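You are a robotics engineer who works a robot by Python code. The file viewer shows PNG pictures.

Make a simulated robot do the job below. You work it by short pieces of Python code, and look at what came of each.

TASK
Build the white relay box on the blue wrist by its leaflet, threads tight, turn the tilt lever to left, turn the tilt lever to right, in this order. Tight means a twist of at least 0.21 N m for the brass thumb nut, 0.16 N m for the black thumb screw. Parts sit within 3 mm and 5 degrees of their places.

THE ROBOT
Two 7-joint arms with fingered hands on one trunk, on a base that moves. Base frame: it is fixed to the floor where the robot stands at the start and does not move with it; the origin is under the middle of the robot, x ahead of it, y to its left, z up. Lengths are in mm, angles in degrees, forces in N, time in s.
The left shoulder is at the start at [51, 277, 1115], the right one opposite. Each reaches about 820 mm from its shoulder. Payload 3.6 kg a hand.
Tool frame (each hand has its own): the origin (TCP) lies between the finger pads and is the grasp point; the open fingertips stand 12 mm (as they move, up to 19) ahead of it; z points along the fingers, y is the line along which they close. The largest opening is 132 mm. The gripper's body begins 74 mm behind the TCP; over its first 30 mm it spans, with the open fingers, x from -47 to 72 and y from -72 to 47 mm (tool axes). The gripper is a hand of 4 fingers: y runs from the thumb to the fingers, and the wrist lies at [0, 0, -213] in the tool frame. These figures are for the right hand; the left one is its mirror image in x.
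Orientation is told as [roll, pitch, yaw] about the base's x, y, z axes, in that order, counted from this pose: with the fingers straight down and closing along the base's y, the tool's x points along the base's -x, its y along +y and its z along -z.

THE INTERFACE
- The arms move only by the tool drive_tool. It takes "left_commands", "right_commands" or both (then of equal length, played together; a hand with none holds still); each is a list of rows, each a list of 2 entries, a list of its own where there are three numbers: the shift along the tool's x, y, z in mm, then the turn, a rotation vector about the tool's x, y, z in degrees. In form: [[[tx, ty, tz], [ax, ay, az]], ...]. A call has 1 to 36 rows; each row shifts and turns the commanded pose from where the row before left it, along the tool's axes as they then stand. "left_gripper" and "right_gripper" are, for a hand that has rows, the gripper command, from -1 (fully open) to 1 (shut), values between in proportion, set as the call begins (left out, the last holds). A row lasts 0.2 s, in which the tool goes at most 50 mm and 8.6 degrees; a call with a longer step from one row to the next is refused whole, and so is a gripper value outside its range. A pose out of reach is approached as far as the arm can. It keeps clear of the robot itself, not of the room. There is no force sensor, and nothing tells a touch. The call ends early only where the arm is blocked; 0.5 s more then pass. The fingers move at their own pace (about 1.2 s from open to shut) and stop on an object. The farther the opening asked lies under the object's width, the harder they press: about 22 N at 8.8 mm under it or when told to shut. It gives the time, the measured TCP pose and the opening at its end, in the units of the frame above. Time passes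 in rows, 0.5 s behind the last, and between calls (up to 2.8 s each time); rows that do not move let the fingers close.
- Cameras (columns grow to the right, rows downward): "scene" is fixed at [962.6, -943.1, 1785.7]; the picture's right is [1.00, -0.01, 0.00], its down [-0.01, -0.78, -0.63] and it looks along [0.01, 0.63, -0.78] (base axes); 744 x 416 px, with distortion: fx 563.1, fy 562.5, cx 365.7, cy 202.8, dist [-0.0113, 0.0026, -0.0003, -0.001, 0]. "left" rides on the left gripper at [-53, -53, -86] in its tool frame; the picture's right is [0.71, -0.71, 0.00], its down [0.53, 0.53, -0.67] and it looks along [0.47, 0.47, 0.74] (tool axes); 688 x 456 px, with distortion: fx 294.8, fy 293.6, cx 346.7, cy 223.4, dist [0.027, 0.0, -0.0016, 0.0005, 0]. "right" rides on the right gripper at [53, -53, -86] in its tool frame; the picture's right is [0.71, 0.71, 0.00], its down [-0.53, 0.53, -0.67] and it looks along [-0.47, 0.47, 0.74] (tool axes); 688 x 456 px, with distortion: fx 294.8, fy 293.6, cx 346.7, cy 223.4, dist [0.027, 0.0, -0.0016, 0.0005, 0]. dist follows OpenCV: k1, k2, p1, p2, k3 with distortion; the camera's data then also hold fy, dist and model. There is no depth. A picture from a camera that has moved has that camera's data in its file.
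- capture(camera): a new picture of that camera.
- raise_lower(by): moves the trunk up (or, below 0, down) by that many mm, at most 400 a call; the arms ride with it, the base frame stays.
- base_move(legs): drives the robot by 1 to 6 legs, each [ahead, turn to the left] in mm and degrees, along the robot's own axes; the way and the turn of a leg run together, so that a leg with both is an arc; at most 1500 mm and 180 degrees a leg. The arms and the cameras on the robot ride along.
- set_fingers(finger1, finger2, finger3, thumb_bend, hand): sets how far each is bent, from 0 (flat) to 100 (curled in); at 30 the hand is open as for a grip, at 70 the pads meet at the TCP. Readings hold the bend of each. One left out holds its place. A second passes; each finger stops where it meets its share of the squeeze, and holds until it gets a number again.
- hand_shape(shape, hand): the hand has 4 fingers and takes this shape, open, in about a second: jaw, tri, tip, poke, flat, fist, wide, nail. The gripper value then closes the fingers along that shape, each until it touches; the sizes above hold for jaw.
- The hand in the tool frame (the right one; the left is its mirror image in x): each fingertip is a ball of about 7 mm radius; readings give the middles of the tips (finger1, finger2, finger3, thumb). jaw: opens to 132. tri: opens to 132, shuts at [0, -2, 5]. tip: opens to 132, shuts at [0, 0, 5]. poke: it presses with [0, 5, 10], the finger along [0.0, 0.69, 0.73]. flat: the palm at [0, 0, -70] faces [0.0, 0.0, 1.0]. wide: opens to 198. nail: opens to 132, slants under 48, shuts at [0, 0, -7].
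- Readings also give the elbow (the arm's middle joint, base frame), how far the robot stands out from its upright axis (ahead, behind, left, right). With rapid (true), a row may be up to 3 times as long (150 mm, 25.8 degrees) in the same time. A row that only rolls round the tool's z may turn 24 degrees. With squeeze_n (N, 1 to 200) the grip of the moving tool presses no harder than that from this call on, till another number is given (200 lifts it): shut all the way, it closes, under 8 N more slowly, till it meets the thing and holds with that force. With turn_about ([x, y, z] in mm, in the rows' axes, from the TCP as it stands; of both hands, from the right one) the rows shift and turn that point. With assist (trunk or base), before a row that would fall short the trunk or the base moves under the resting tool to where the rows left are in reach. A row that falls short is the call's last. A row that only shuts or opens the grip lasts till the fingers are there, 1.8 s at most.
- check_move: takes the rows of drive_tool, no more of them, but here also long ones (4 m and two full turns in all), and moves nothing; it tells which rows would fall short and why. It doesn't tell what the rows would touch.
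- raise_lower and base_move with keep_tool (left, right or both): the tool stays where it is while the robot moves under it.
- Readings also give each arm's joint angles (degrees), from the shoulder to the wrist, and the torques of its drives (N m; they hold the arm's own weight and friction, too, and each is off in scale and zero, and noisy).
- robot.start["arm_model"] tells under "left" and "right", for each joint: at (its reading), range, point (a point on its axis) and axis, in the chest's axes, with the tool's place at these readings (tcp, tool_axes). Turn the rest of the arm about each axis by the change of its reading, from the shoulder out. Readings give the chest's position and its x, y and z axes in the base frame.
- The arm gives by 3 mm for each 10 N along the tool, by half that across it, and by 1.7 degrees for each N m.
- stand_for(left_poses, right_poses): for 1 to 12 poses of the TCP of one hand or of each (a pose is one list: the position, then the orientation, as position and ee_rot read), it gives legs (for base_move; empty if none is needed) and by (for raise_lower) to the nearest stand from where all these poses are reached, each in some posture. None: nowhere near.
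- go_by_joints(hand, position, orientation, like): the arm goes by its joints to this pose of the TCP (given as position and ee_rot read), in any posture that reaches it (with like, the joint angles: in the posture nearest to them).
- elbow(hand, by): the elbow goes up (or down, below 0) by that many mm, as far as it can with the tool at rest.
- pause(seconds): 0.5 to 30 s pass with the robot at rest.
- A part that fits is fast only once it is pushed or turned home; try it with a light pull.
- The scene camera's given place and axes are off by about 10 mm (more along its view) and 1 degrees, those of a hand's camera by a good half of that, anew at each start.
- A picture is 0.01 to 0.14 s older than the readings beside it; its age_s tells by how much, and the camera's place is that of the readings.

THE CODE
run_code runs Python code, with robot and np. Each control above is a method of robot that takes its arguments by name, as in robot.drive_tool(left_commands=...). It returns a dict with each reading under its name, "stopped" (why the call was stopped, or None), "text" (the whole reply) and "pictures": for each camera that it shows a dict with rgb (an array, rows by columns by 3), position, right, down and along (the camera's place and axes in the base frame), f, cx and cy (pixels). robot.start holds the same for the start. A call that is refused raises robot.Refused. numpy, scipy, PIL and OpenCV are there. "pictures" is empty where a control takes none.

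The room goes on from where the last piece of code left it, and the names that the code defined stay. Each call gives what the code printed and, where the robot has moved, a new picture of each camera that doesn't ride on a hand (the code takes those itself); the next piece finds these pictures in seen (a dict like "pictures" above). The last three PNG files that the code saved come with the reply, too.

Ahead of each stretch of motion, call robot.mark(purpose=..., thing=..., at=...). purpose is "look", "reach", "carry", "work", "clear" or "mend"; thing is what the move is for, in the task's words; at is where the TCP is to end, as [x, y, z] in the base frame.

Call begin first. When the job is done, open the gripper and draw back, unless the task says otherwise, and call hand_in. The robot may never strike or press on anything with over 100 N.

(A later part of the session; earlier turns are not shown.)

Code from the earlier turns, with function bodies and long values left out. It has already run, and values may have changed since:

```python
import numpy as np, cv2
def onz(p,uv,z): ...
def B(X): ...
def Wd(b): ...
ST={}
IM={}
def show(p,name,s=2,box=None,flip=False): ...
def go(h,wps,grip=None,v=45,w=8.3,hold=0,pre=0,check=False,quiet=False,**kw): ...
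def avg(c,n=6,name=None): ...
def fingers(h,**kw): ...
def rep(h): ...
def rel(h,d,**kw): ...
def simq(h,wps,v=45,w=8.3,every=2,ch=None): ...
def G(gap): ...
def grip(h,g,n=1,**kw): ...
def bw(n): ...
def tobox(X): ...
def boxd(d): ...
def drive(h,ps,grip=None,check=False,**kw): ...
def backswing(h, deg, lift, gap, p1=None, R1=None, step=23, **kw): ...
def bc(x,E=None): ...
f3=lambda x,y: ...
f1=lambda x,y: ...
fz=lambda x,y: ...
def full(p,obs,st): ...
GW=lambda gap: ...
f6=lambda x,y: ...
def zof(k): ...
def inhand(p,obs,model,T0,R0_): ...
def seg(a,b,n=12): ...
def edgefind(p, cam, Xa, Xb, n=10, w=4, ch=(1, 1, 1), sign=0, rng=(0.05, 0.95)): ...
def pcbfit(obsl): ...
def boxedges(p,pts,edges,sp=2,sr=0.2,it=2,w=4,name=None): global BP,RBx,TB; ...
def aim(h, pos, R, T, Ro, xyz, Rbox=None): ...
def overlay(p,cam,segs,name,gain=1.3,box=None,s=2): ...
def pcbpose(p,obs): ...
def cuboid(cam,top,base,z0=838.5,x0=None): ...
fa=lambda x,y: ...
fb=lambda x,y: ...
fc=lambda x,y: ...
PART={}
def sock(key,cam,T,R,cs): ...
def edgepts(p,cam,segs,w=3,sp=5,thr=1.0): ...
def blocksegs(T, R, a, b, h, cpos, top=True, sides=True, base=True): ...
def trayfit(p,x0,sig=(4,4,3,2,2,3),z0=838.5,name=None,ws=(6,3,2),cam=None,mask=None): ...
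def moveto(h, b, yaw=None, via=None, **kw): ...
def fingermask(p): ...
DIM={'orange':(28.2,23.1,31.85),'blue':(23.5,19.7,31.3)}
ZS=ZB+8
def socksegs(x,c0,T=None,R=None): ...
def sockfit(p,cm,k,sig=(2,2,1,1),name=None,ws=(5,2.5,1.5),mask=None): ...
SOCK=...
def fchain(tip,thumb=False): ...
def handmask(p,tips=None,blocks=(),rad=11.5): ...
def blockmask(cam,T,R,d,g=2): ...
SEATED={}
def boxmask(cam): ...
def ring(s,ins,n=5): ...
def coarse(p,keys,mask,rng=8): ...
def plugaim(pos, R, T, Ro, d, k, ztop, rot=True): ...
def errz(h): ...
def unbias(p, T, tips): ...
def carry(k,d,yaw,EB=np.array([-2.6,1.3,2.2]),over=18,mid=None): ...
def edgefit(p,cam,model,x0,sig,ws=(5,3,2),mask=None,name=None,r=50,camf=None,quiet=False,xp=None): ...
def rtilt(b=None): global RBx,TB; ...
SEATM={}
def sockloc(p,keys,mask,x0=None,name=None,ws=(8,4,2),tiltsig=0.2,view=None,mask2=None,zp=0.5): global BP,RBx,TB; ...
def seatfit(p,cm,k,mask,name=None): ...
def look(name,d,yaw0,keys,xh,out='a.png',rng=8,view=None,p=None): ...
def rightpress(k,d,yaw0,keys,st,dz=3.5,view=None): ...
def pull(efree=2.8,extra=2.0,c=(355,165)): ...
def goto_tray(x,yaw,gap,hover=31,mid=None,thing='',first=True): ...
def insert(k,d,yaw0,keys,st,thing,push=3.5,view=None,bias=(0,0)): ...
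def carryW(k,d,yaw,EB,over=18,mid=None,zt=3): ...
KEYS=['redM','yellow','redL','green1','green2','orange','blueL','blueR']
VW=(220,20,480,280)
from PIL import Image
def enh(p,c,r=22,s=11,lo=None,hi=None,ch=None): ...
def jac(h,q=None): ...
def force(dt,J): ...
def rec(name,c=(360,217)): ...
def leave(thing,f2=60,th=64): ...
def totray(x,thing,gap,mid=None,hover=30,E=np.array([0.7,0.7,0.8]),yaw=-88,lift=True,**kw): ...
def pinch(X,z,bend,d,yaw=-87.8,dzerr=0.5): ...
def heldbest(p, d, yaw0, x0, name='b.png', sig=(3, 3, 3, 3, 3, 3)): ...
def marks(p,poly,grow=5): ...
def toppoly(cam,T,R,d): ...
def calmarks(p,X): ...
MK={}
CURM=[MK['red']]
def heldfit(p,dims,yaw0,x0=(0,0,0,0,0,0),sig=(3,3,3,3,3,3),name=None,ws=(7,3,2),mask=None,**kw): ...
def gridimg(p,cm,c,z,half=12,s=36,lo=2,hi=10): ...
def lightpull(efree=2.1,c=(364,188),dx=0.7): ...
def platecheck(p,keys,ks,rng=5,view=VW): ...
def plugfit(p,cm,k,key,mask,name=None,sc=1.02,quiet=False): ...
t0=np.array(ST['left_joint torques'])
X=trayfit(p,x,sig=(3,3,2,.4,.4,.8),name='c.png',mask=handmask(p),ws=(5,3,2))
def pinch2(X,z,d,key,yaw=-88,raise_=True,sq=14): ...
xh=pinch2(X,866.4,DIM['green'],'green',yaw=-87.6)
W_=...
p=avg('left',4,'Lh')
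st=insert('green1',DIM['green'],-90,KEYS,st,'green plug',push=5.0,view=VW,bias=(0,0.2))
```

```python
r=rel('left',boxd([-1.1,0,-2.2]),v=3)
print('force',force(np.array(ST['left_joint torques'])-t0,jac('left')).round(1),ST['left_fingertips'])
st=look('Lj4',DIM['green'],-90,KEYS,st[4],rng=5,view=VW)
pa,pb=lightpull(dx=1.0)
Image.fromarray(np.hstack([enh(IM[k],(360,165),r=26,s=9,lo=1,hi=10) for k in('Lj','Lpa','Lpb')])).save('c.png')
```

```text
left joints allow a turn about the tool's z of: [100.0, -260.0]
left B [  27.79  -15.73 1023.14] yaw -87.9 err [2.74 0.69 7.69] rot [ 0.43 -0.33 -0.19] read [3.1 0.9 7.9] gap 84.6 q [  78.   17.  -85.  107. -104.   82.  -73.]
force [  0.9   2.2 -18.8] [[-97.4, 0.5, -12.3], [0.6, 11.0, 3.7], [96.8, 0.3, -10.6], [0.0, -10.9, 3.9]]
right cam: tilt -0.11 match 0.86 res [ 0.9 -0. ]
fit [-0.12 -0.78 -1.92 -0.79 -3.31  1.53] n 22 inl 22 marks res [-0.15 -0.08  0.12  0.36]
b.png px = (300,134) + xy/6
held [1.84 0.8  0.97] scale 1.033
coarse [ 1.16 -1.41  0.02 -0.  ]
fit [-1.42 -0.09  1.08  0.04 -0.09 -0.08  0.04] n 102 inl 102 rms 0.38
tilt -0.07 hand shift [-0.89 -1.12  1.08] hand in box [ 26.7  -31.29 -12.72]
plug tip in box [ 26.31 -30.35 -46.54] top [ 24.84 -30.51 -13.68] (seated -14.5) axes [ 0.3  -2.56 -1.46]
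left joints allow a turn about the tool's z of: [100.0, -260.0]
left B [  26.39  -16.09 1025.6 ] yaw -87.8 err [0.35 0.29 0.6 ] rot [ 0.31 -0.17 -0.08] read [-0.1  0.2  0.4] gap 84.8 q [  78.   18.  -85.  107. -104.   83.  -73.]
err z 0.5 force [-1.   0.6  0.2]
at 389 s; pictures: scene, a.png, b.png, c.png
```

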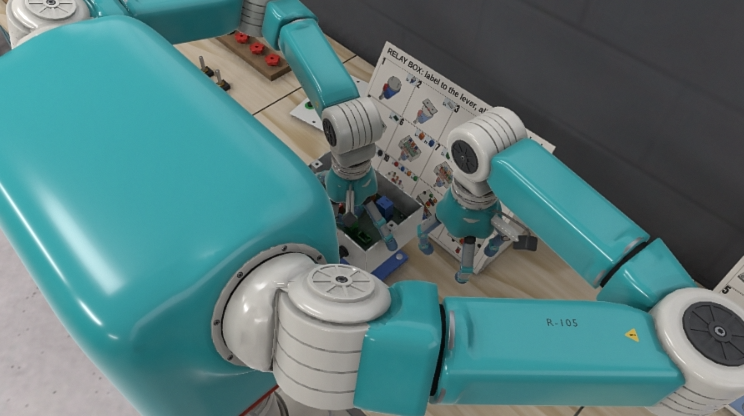

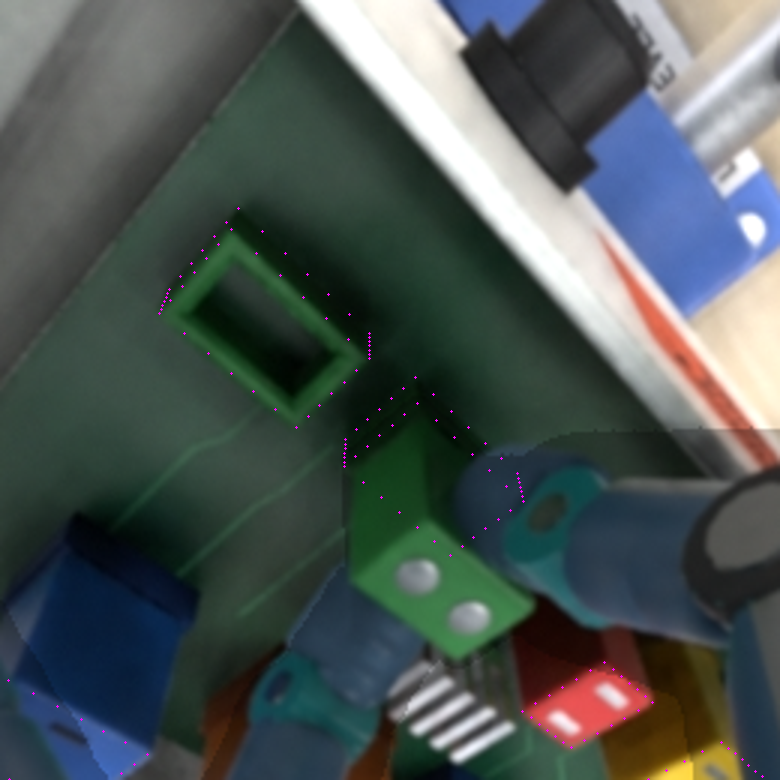

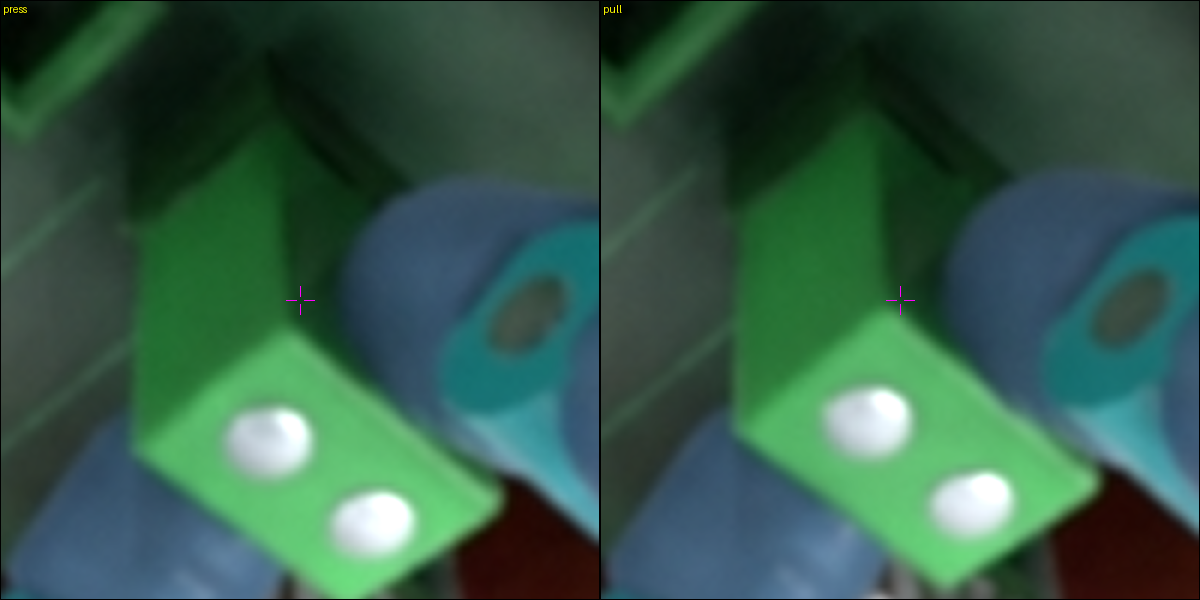

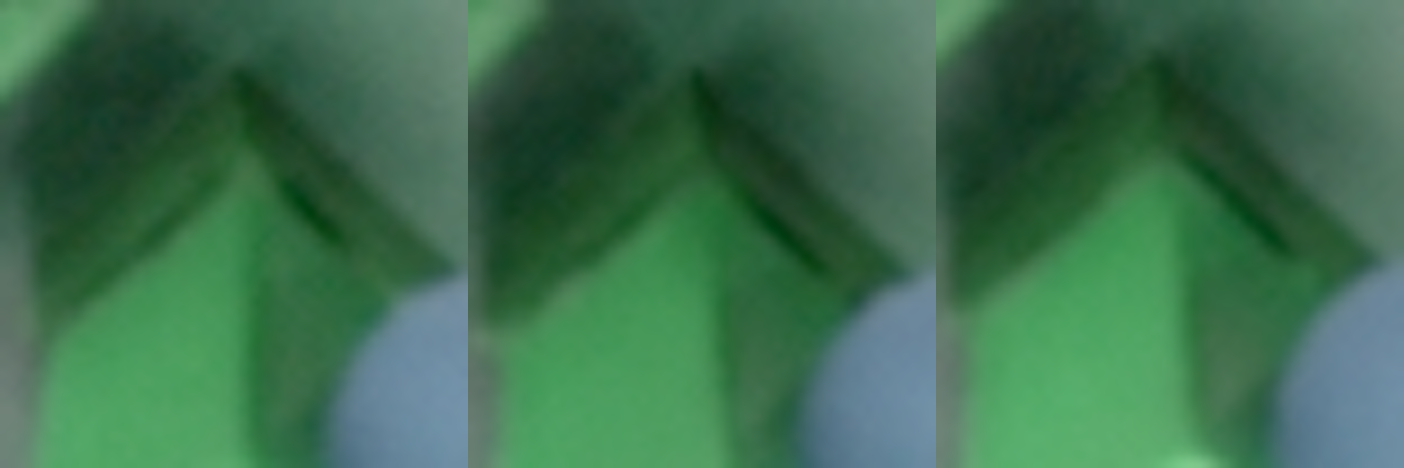

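```python
SEATED['green1']=DIM['green'];SEATM['green1']=np.array([*SOCK['green1'][:2],21.5,14.4,26.4])
c0=leave('green plug',f2=61,th=64)
go('left',[(c0+boxd([0,0.8,8]),None,8),(c0+boxd([-2,3,46]),None,38)],quiet=True)
rtilt();p=avg('left',8,'Lm')
cm,mk2=platecheck(p,KEYS,['green1'],view=(170,0,530,330));mk=handmask(p,rad=10)
plugfit(p,cm,'green1','green',mk,'b.png')
x=PART['green2'].copy();x[:2]+=[-0.4,-0.6];t=np.array([x[0]+0.4,x[1],892.5])
W_=[((-110,0,1088),-88),((-232,16,1066),-88),((-350,-15,985),-88),(t+[3,3,30],-88,45),(t,-88,30)]
simq('left',W_,every=3)
```

```text
left bend [1.0, 63.0, 0.0, 64.0] tips [[-97.4, 0.5, -12.3], [-0.1, 18.9, 4.6], [97.6, -0.1, -11.7], [0.2, -16.2, 6.0]] gap 85.8
left joints allow a turn about the tool's z of: [100.0, -250.0]
right cam: tilt -0.15 match 0.86 res [ 0.3 -0. ]
coarse [ 1.24 -1.44 -1.39  0.  ]
fit [-1.23 -1.12  0.37 -0.16  0.03 -0.34  0.04] n 79 inl 79 rms 0.32
tilt -0.11 hand shift [ 0.01 -1.67  0.37] hand in box [ 23.63 -27.51  36.96]
green1 dx dy dz lean [ 0.01  0.    1.42  0.04 -0.32  1.48] top [ 25.7  -30.92 -12.58] n 24 marks [-0.03 -0.12 -0.23  0.28]
b.png px = (311,90) + xy/8
1 [ -10.  -10. 1075.] [ 80.  26. -80. 115. -99.  85. -74.] 0.0 [-291.   36. 1318.] 346
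4 [-110.   -0. 1088.] [ 77.  46. -79. 128. -98.  84. -81.] 0.0 [-397.    6. 1337.] 380
7 [-232.   16. 1066.] [  69.   69.  -80.  131. -101.   76. -101.] 0.0 [-498.  -73. 1352.] 359
10 [-321.   -7. 1005.] [  58.   81.  -85.  130. -109.   65. -113.] 0.0 [-541. -140. 1350.] 360
13 [-400.  -46.  943.] [  47.   89.  -91.  124. -117.   50. -123.] 0.0 [-560. -189. 1350.] 404
16 [-428.  -65.  892.] [  41.   86.  -93.  117. -122.   43. -124.] 0.0 [-561. -193. 1328.] 426
at 391 s; pictures: scene, a.png, b.png
```

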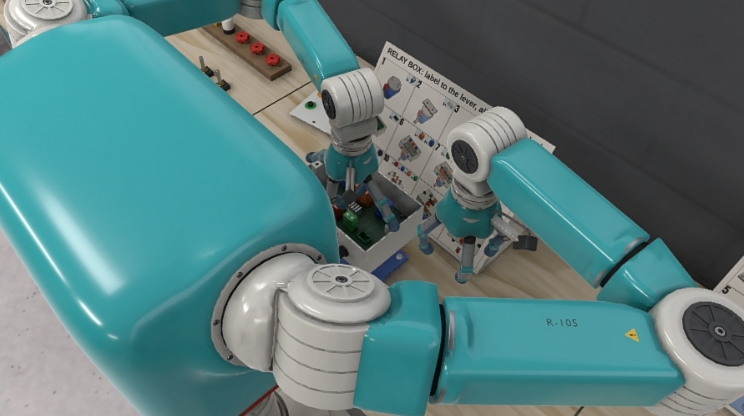

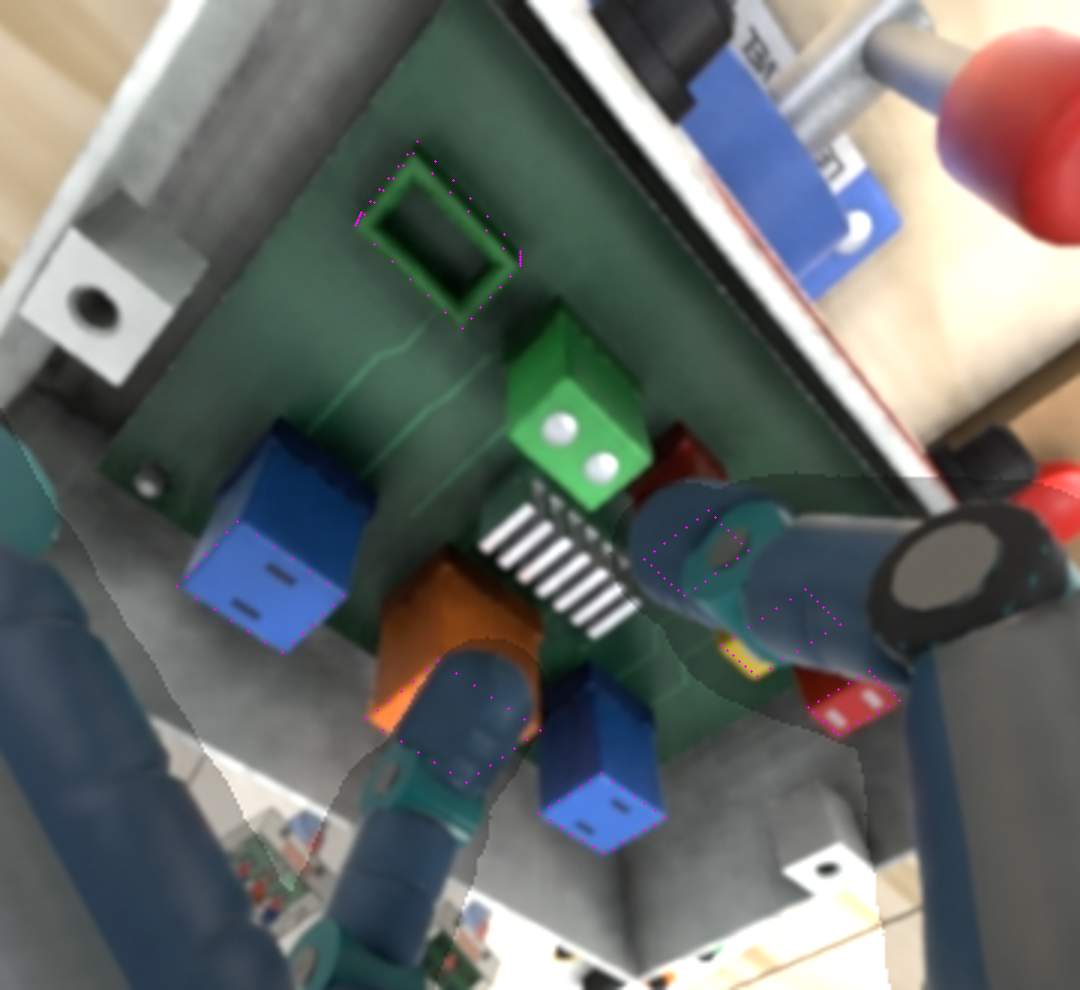

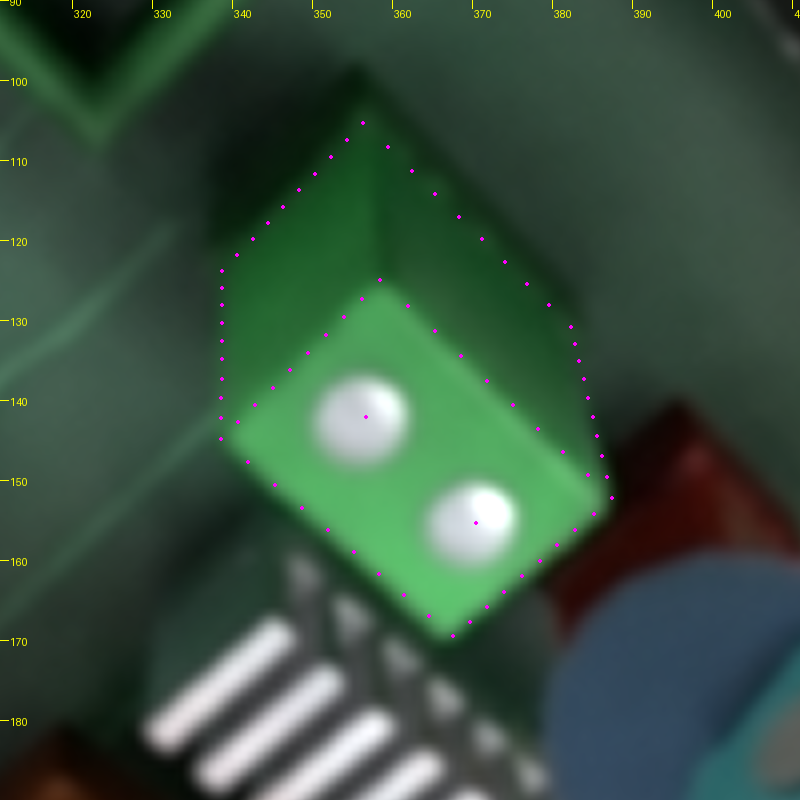

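```python
pa_,pb_=IM['Lt'],IM['Lg']
for nm,ua,ub in(('studbase',(1208/2,597/2),(1236/2,655/2)),('studtop',(1330/2,757/2),(1368/2,830/2)),('stud2',(759/2,670/2),(755/2,724/2)),('barcorner',(716/2,645/2),(709/2,694/2)),('barcorner2',(1218/2,533/2),(1248/2,590/2))):
    print(nm,B(onz(pa_,ua,832)).round(),B(onz(pb_,ub,832)).round())
```

```text
studbase [-629. -122.  832.] [-630. -121.  832.]
studtop [-855. -127.  832.] [-915. -130.  832.]
stud2 [-555.   56.  832.] [-555.   58.  832.]
barcorner [-522.   56.  832.] [-518.   54.  832.]
barcorner2 [-585. -136.  832.] [-583. -134.  832.]
at 391 s; pictures: none, as the robot has not moved
```

```python
robot.mark(purpose='reach',thing='green plug',at=[float(v) for v in Wd((x[0],x[1],866))])
r=go('left',W_,grip=G(30));p=avg('left',4,'Lt');print(ST['left_bend'],ST['left_fingertips'])
show(p['rgb']*1.3,'a.png',2)
X=trayfit(p,np.r_[x[:3],21.1,14.1,24.9],sig=(3,3,2,.4,.4,.8),name='c.png',mask=handmask(p),ws=(5,3,2))
```

```text
left joints allow a turn about the tool's z of: [50.0, -310.0]
left B [-427.23  -64.67  894.29] yaw -87.9 err [0.48 0.09 1.79] rot [0.4  0.07 0.13] read [0.4 0.1 1.9] gap 30.1 q [  40.   87.  -93.  118. -122.   43. -124.]
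[6.0, 61.0, 5.0, 60.0] [[-96.4, -0.1, -9.8], [-0.3, 20.6, 4.9], [96.4, -0.4, -10.5], [0.1, -22.2, 5.0]]
fit [-427.92  -63.91    2.47   21.11   14.27   24.85] n 41 inl 40 rms 0.22
c.png px = (311,112) + xy/8
at 394 s; pictures: scene, a.png, c.png
```

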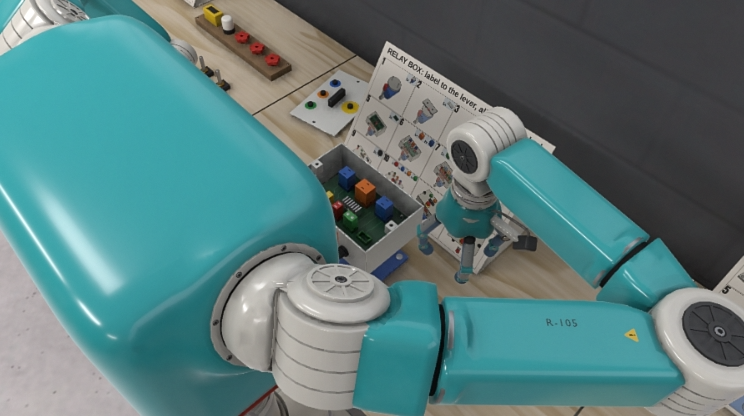

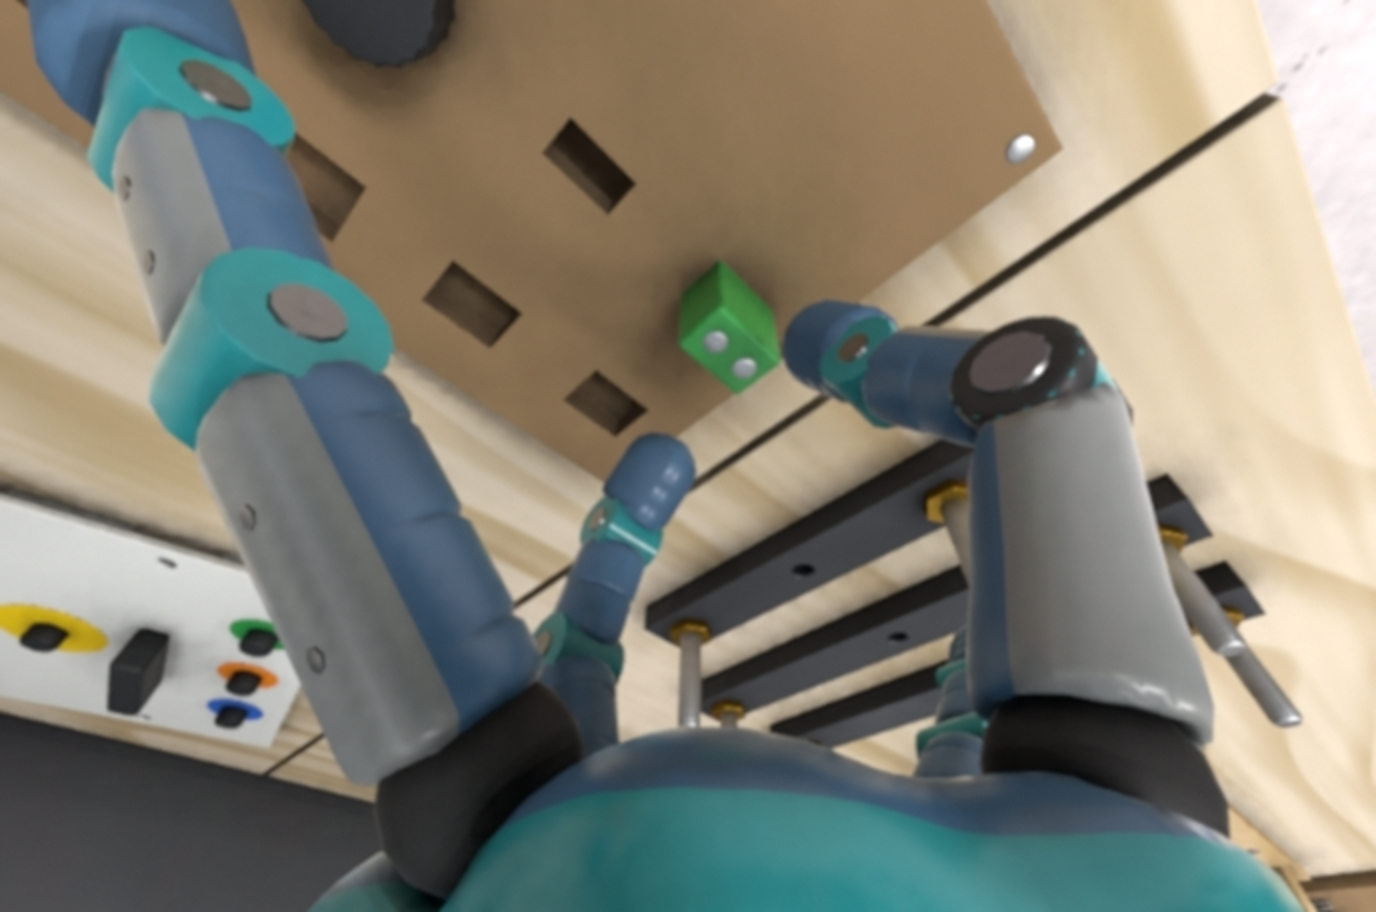

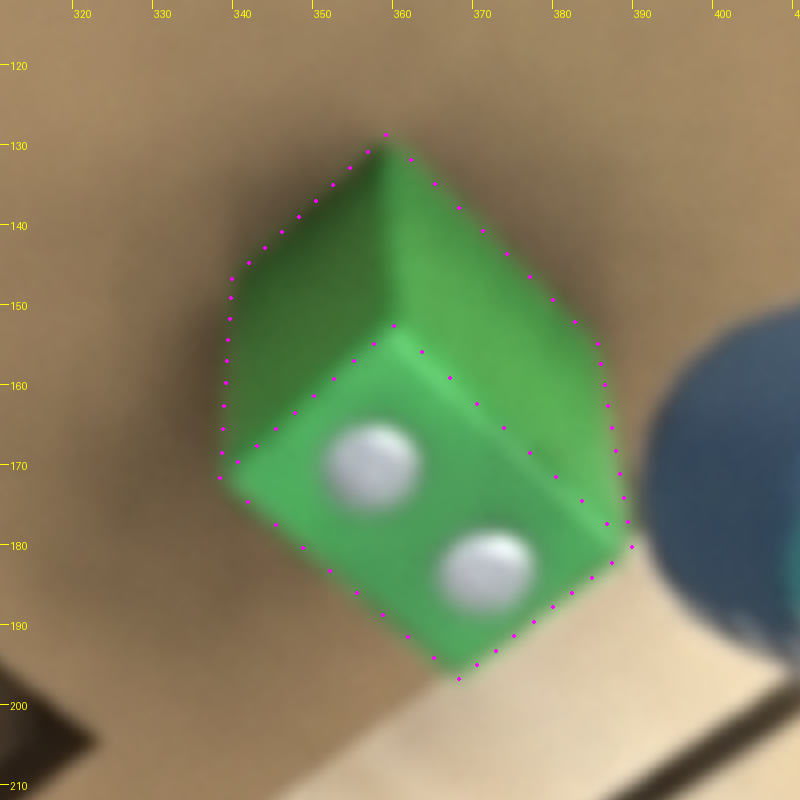

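```python
rep('left');print(X,ST['time_s'],ST['left_fingertips'])
print(B(onz(IM['Lt'],(474,251),834)).round(),B(onz(IM['Lt'],(345,316),834)).round())
```

```text
left B [-427.23  -64.67  894.29] yaw -87.9 err [0.48 0.09 1.79] rot [0.4  0.07 0.13] read [0.4 0.1 1.9] gap 30.1 q [  40.   87.  -93.  118. -122.   43. -124.]
[-427.92  -63.91    2.47   21.11   14.27   24.85] 394.5 [[-96.4, -0.1, -9.8], [-0.3, 20.6, 4.9], [96.4, -0.4, -10.5], [0.1, -22.2, 5.0]]
[-551.  -74.  834.] [-553.   55.  834.]
at 394 s; pictures: none, as the robot has not moved
```

```python
xh=pinch2(X,866.6,DIM['green'],'green',yaw=-87.6)
assert np.abs(xh[:3]).max()<4 and np.abs(xh[3:]).max()<5
robot.mark(purpose='carry',thing='green plug',at=[float(v) for v in bw([*SOCK['green2'][:2],ZS+25+3])])
W_=carryW('green2',DIM['green'],-90,np.array([0.6,-0.3,1.6]),mid=[((-412,-55,920),-88,40),((-345,-12,990),-88),((-235,14,1064),-88)])
simq('left',W_,every=3)
```

```text
left joints allow a turn about the tool's z of: [80.0, -360.0]
left B [-427.08  -61.48  868.02] yaw -87.9 err [1.62 2.72 3.26] rot [ 0.81  0.06 -0.15] read [1.3 2.7 3.8] gap 30.1 q [  38.   83.  -93.  113. -124.   41. -123.]
left t 396.9 gap 12.2 [15.0, 68.0, 16.0, 66.0] [[-87.8, -0.6, -2.2], [0.1, 9.9, 4.8], [87.5, 0.3, -2.6], [0.3, -11.9, 4.9]]
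left bend [0.0, 68.0, 6.0, 66.0] tips [[-97.5, -0.1, -12.7], [0.1, 9.9, 4.8], [94.0, 0.7, -7.7], [0.3, -11.9, 4.9]] gap 85.6
left B [-428.54  -62.8   866.8 ] yaw -87.8 err [0.16 1.41 2.04] rot [ 0.29  0.03 -0.07] read [0.1 1.9 2.4] gap 85.6 q [  38.   83.  -93.  113. -123.   41. -124.]
fit [-1.12 -1.94 -0.01 -0.68  0.9  -1.36] n 24 inl 24 marks res [-0.11 -0.27  0.03 -0.03]
b.png px = (294,124) + xy/6
(array([ 0.99, -0.25,  3.23]), np.float64(1.0357792383092304))
1 [-429.  -64.  873.] [  39.   83.  -93.  113. -122.   41. -125.] 0.1 [-557. -189. 1313.] 424
4 [-412.  -55.  920.] [  43.   88.  -91.  121. -119.   47. -124.] 0.0 [-560. -193. 1340.] 413
7 [-345.  -12.  990.] [  54.   84.  -86.  128. -111.   61. -117.] 0.0 [-547. -157. 1350.] 366
10 [-263.    7. 1046.] [  64.   74.  -81.  132. -104.   73. -105.] 0.0 [-516. -100. 1348.] 356
13 [-165.    6. 1093.] [ 74.  58. -77. 132. -98.  82. -89.] 0.0 [-450.  -29. 1347.] 384
16 [ -34.   -5. 1094.] [ 80.  32. -78. 120. -98.  86. -75.] 0.0 [-321.   31. 1328.] 361
19 [  54.  -15. 1068.] [  82.   15.  -80.  105. -100.   85.  -73.] 0.0 [-230.   34. 1309.] 338
at 398 s; pictures: scene, b.png, a.png
```

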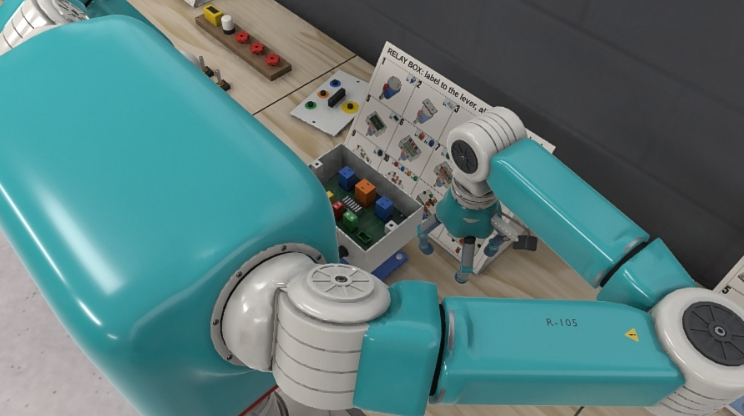

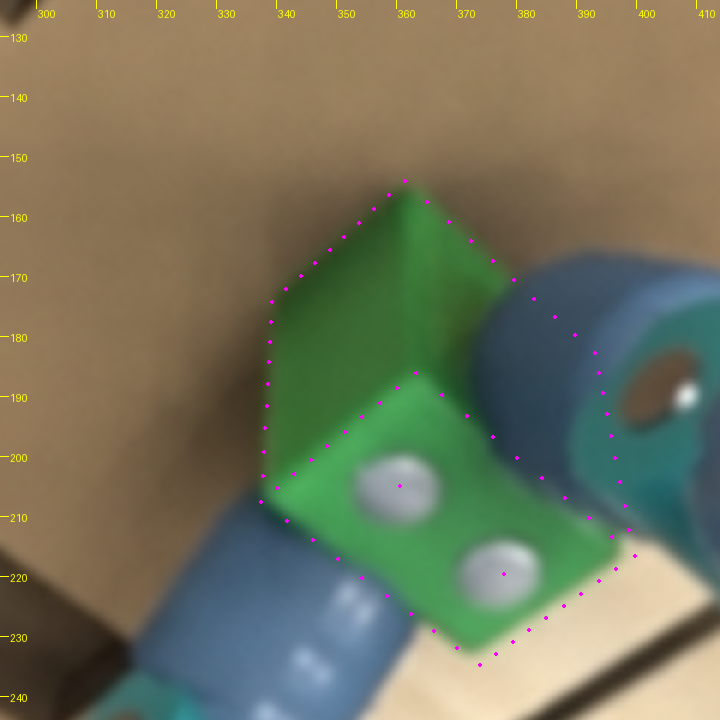

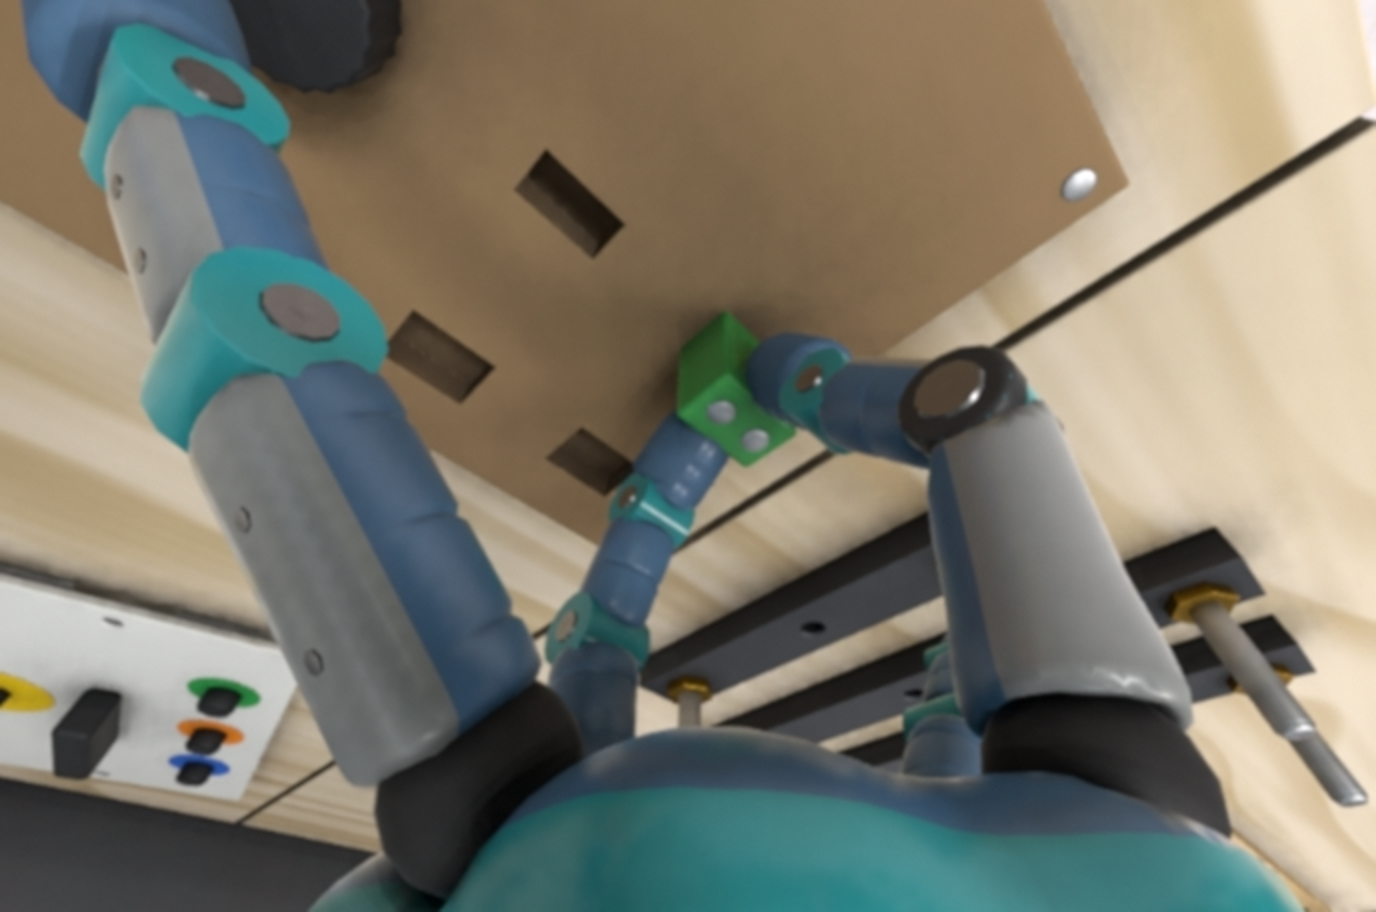

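```python
print(B(onz(IM['Lg'],(344.5,344),834)).round(1),B(onz(IM['Lt'],(345,316),834)).round(1),B(onz(IM['Lg'],(607.5,264),832)).round(1),B(onz(IM['Lt'],(583,237.5),832)).round(1))
r=go('left',W_)
print(ST['left_bend'],ST['left_fingertips'])
b=avg('right',4);show(b['rgb']*1.5,'c.png',6,(250,230,430,380),flip=True)
p=avg('left',4,'Lh')
st=look('Lh',DIM['green'],-90,KEYS,xh,p=p,view=(170,0,530,330))
```

```text
[-551.3   53.5  834. ] [-553.4   55.   834. ] [-586.1 -133.6  832. ] [-590.4 -134.7  832. ]
left joints allow a turn about the tool's z of: [100.0, -260.0]
left B [  60.45  -14.52 1043.44] yaw -87.8 err [0.59 0.5  1.53] rot [ 0.31 -0.14  0.25] read [-0.1  0.4  2.2] gap 85.6 q [  81.   13.  -83.  103. -102.   83.  -72.]
[0.0, 68.0, 6.0, 66.0] [[-99.1, -0.5, -12.4], [0.2, 10.6, 3.2], [94.9, -0.6, -8.5], [0.3, -11.9, 4.9]]
fit [ 0.5  -1.04  2.03  0.01 -2.53  0.49] n 14 inl 14 marks res [-0.11 -0.05  0.14  0.1 ]
b.png px = (304,127) + xy/6
held [1.94 0.1  4.22] scale 1.024
coarse [ 0.62  0.03  1.41 -2.  ]
fit [-0.27 -0.57  1.19  0.1   0.08 -0.25 -0.05] n 72 inl 72 rms 0.29
tilt -0.16 hand shift [ 0.24 -0.58  1.19] hand in box [ 60.78 -30.69   7.56]
plug tip in box [ 60.28 -30.4  -29.53] top [ 58.84 -30.57   3.34] (seated -14.5) axes [ 0.31 -2.51 -0.5 ]
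at 403 s; pictures: scene, c.png, b.png, a.png
```

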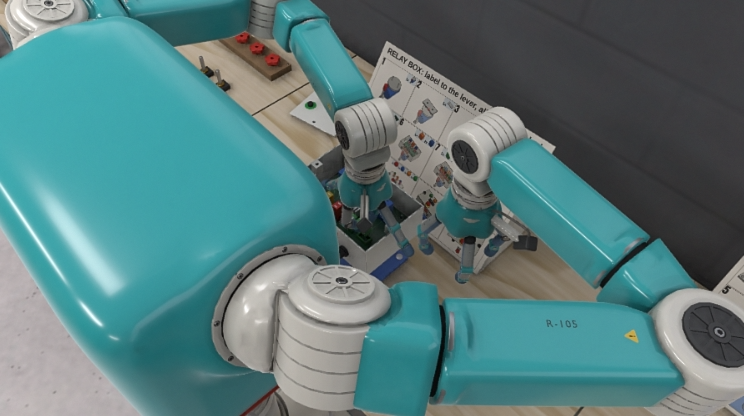

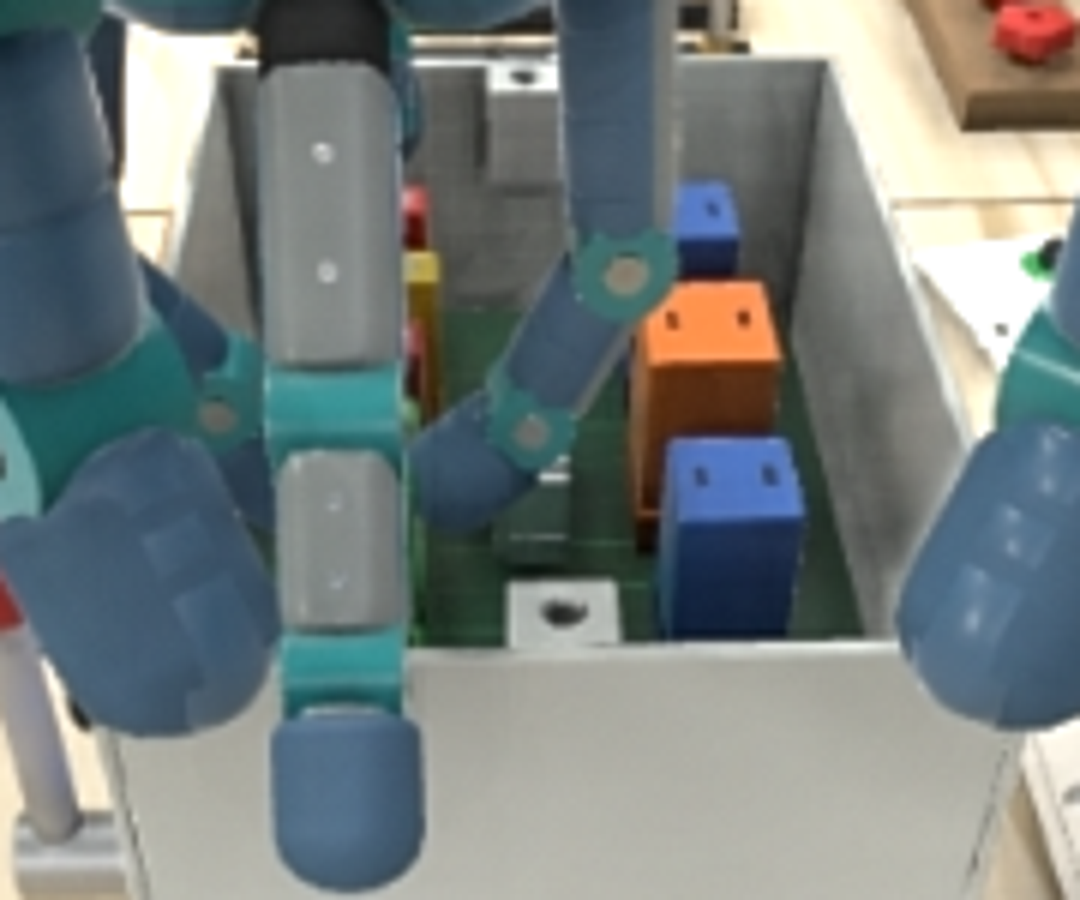

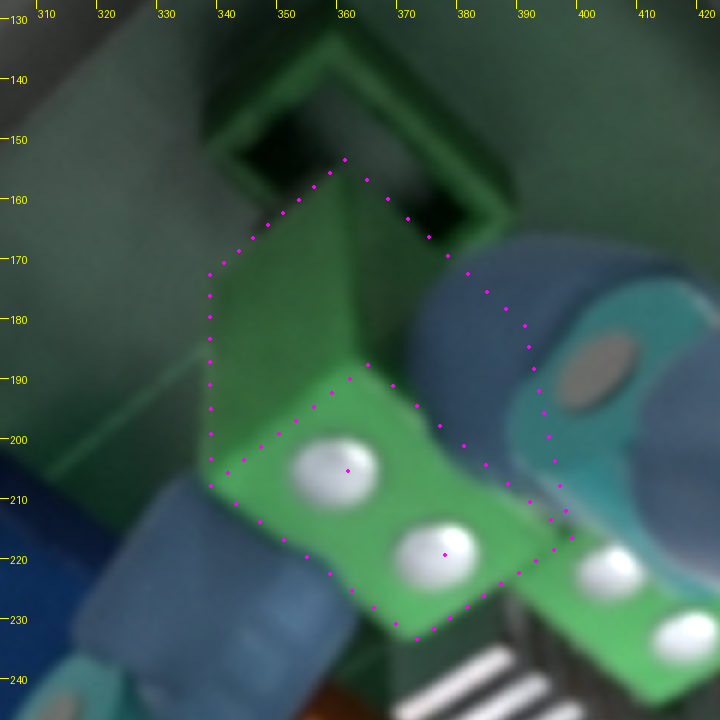

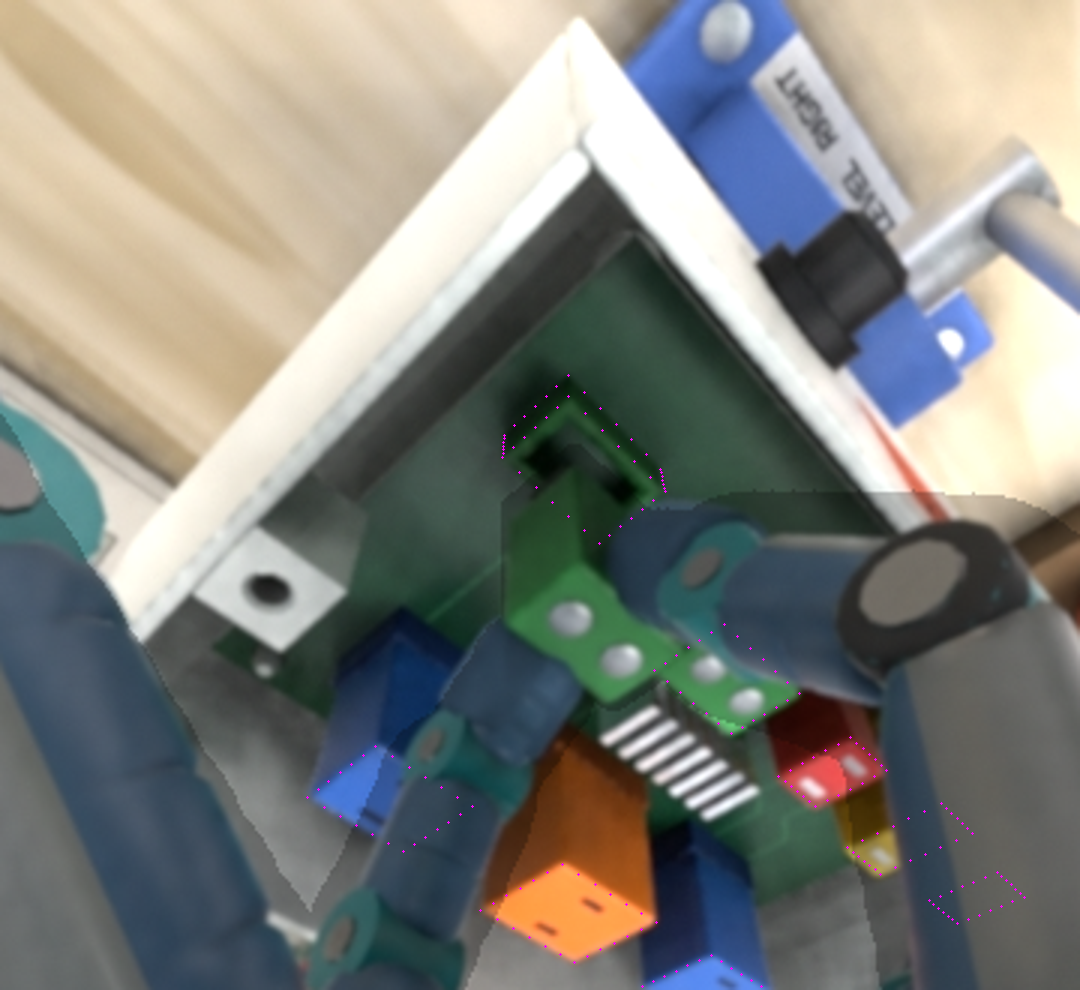

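```python
marks_old=marks
def marks(p,poly,grow=5):
    a=np.asarray(p['rgb'],np.float32);m=np.zeros(a.shape[:2],np.uint8);c=poly.mean(0)
    cv2.fillConvexPoly(m,(c+(poly-c)*(1+grow/20)).round().astype(np.int32),1)
    sat=a.min(2)/(a.max(2)+1)*m*(a.max(2)>0.3*(a.max(2)*m).max())
    n,lab,stt,cen=cv2.connectedComponentsWithStats((sat>0.72).astype(np.uint8))
    idx=sorted(range(1,n),key=lambda i:np.linalg.norm(cen[i]-c)-0.15*min(stt[i,4],80))[:2];out=[]
    for i in idx:
        mm=cv2.dilate((lab==i).astype(np.uint8),np.ones((3,3),np.uint8))>0;ys,xs=np.nonzero(mm);w=((sat[ys,xs]-0.62)/0.18).clip(0,1);out.append([(xs*w).sum()/w.sum(),(ys*w).sum()/w.sum()])
    return np.array(out),cv2.dilate(np.isin(lab,idx).astype(np.uint8),np.ones((5,5),np.uint8))>0
MK['green']=calmarks(IM['Lt'],X);CURM[0]=MK['green']
fingers('left',finger3=0)
st=look('Lh',DIM['green'],-90,KEYS,(-0.5,-1.5,1,0,0,0),view=(170,0,530,330))
```

```text
marks [[357.6 170.4]
 [371.9 183.4]] [[ 4.68  0.14]
 [-5.67  0.32]]
left bend [0.0, 68.0, 4.0, 66.0] tips [[-100.8, -0.4, -13.8], [0.2, 10.6, 3.2], [96.8, 0.1, -10.2], [0.3, -11.9, 4.9]] gap 88.9
right cam: tilt -0.14 match 0.83 res [ 0.2 -0. ]
fit [-0.94 -1.38  0.71 -0.19 -0.14 -0.21] n 25 inl 25 marks res [ 0.01 -0.04  0.07  0.24]
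b.png px = (302,134) + xy/6
held [0.9  0.1  3.54] scale 1.031
coarse [ 0.6  -1.41  0.02 -0.  ]
fit [-1.15 -1.03  0.98  0.07  0.03 -0.33 -0.03] n 71 inl 69 rms 0.26
tilt -0.17 hand shift [-0.01 -1.55  0.98] hand in box [ 60.33 -30.66   7.43]
plug tip in box [ 59.55 -30.22 -29.01] top [ 59.44 -30.54   3.89] (seated -14.5) axes [ 0.55 -0.2   0.13]
at 403 s; pictures: scene, b.png, a.png
```

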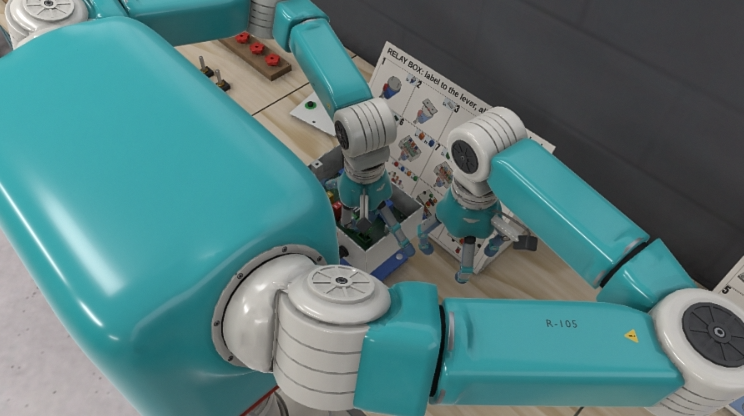

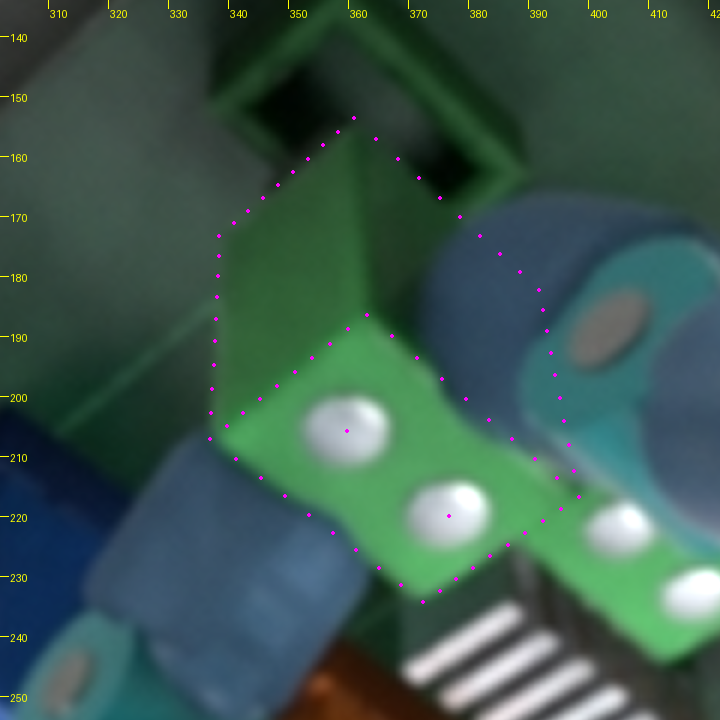

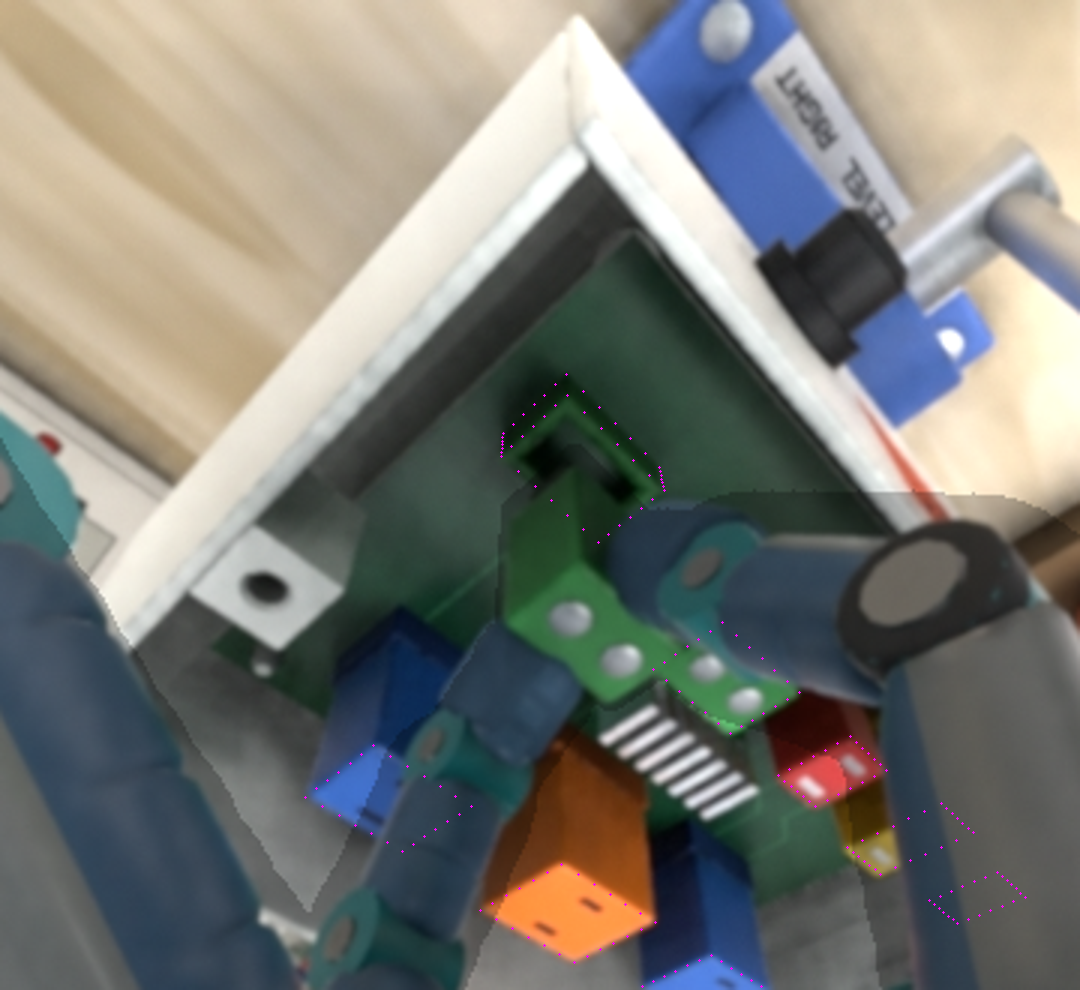

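```python
st=insert('green2',DIM['green'],-90,KEYS,st,'green plug',push=6.3,view=VW,bias=(-0.5,0.1))
print(ST['left_fingertips'])
Image.fromarray(np.hstack([enh(IM[k],(360,165),r=28,s=9,lo=1,hi=11) for k in('Lj4','Lj')])).save('c.png')
```

```text
left joints allow a turn about the tool's z of: [100.0, -260.0]
left B [  60.74  -14.27 1036.84] yaw -88.3 err [0.38 0.96 2.32] rot [ 0.39  0.08 -0.12] read [0.4 1.6 2.6] gap 88.9 q [  81.   12.  -83.  102. -102.   82.  -73.]
right cam: tilt -0.11 match 0.77 res [ 0.2 -0. ]
fit [-1.01 -1.45  0.59 -0.25 -0.24  0.1 ] n 24 inl 24 marks res [ 0.02 -0.06  0.06  0.31]
b.png px = (303,133) + xy/6
held [0.92 0.1  3.55] scale 1.033
coarse [ 0.2  -2.85 -1.37 -0.  ]
fit [-0.81 -1.43  0.8   0.15 -0.18 -0.09  0.01] n 75 inl 75 rms 0.38
tilt -0.10 hand shift [ 0.52 -1.56  0.8 ] hand in box [ 61.15 -31.44   0.64]
plug tip in box [ 60.22 -31.14 -35.81] top [ 60.22 -31.33  -2.91] (seated -14.5) axes [ 0.33  0.   -0.44]
offset [-0.32  0.41]
left joints allow a turn about the tool's z of: [100.0, -260.0]
left B [  62.03  -15.33 1025.03] yaw -88.4 err [ 1.91 -0.42  8.39] rot [ 0.52 -0.21 -0.23] read [2.2 0.4 8.9] gap 88.8 q [  80.   12.  -85.  101. -104.   81.  -74.]
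force [ -1.4   1.4 -16.6]
right cam: tilt -0.04 match 0.75 res [ 0.8 -0. ]
fit [-0.97 -1.33 -1.41 -0.28  0.15 -0.25] n 23 inl 23 marks res [0.11 0.03 0.1  0.3 ]
b.png px = (302,136) + xy/6
held [ 0.49 -0.15  0.78] scale 1.025
coarse [0.02 7.79 0.58 0.  ]
fit [ 4.91  0.13  0.45  0.   -0.01 -0.41 -0.05] n 13 inl 12 rms 0.42
tilt -0.10 hand shift [3.2  3.73 0.45] hand in box [ 65.23 -27.35 -11.53]
plug tip in box [ 64.68 -27.35 -45.21] top [ 64.74 -27.5  -12.31] (seated -14.5) axes [ 0.25  0.11 -0.52]
[[-100.8, -0.4, -13.8], [0.2, 10.6, 3.2], [96.8, 0.1, -10.2], [-1.0, -12.4, 3.3]]
at 406 s; pictures: scene, b.png, a.png, c.png
```

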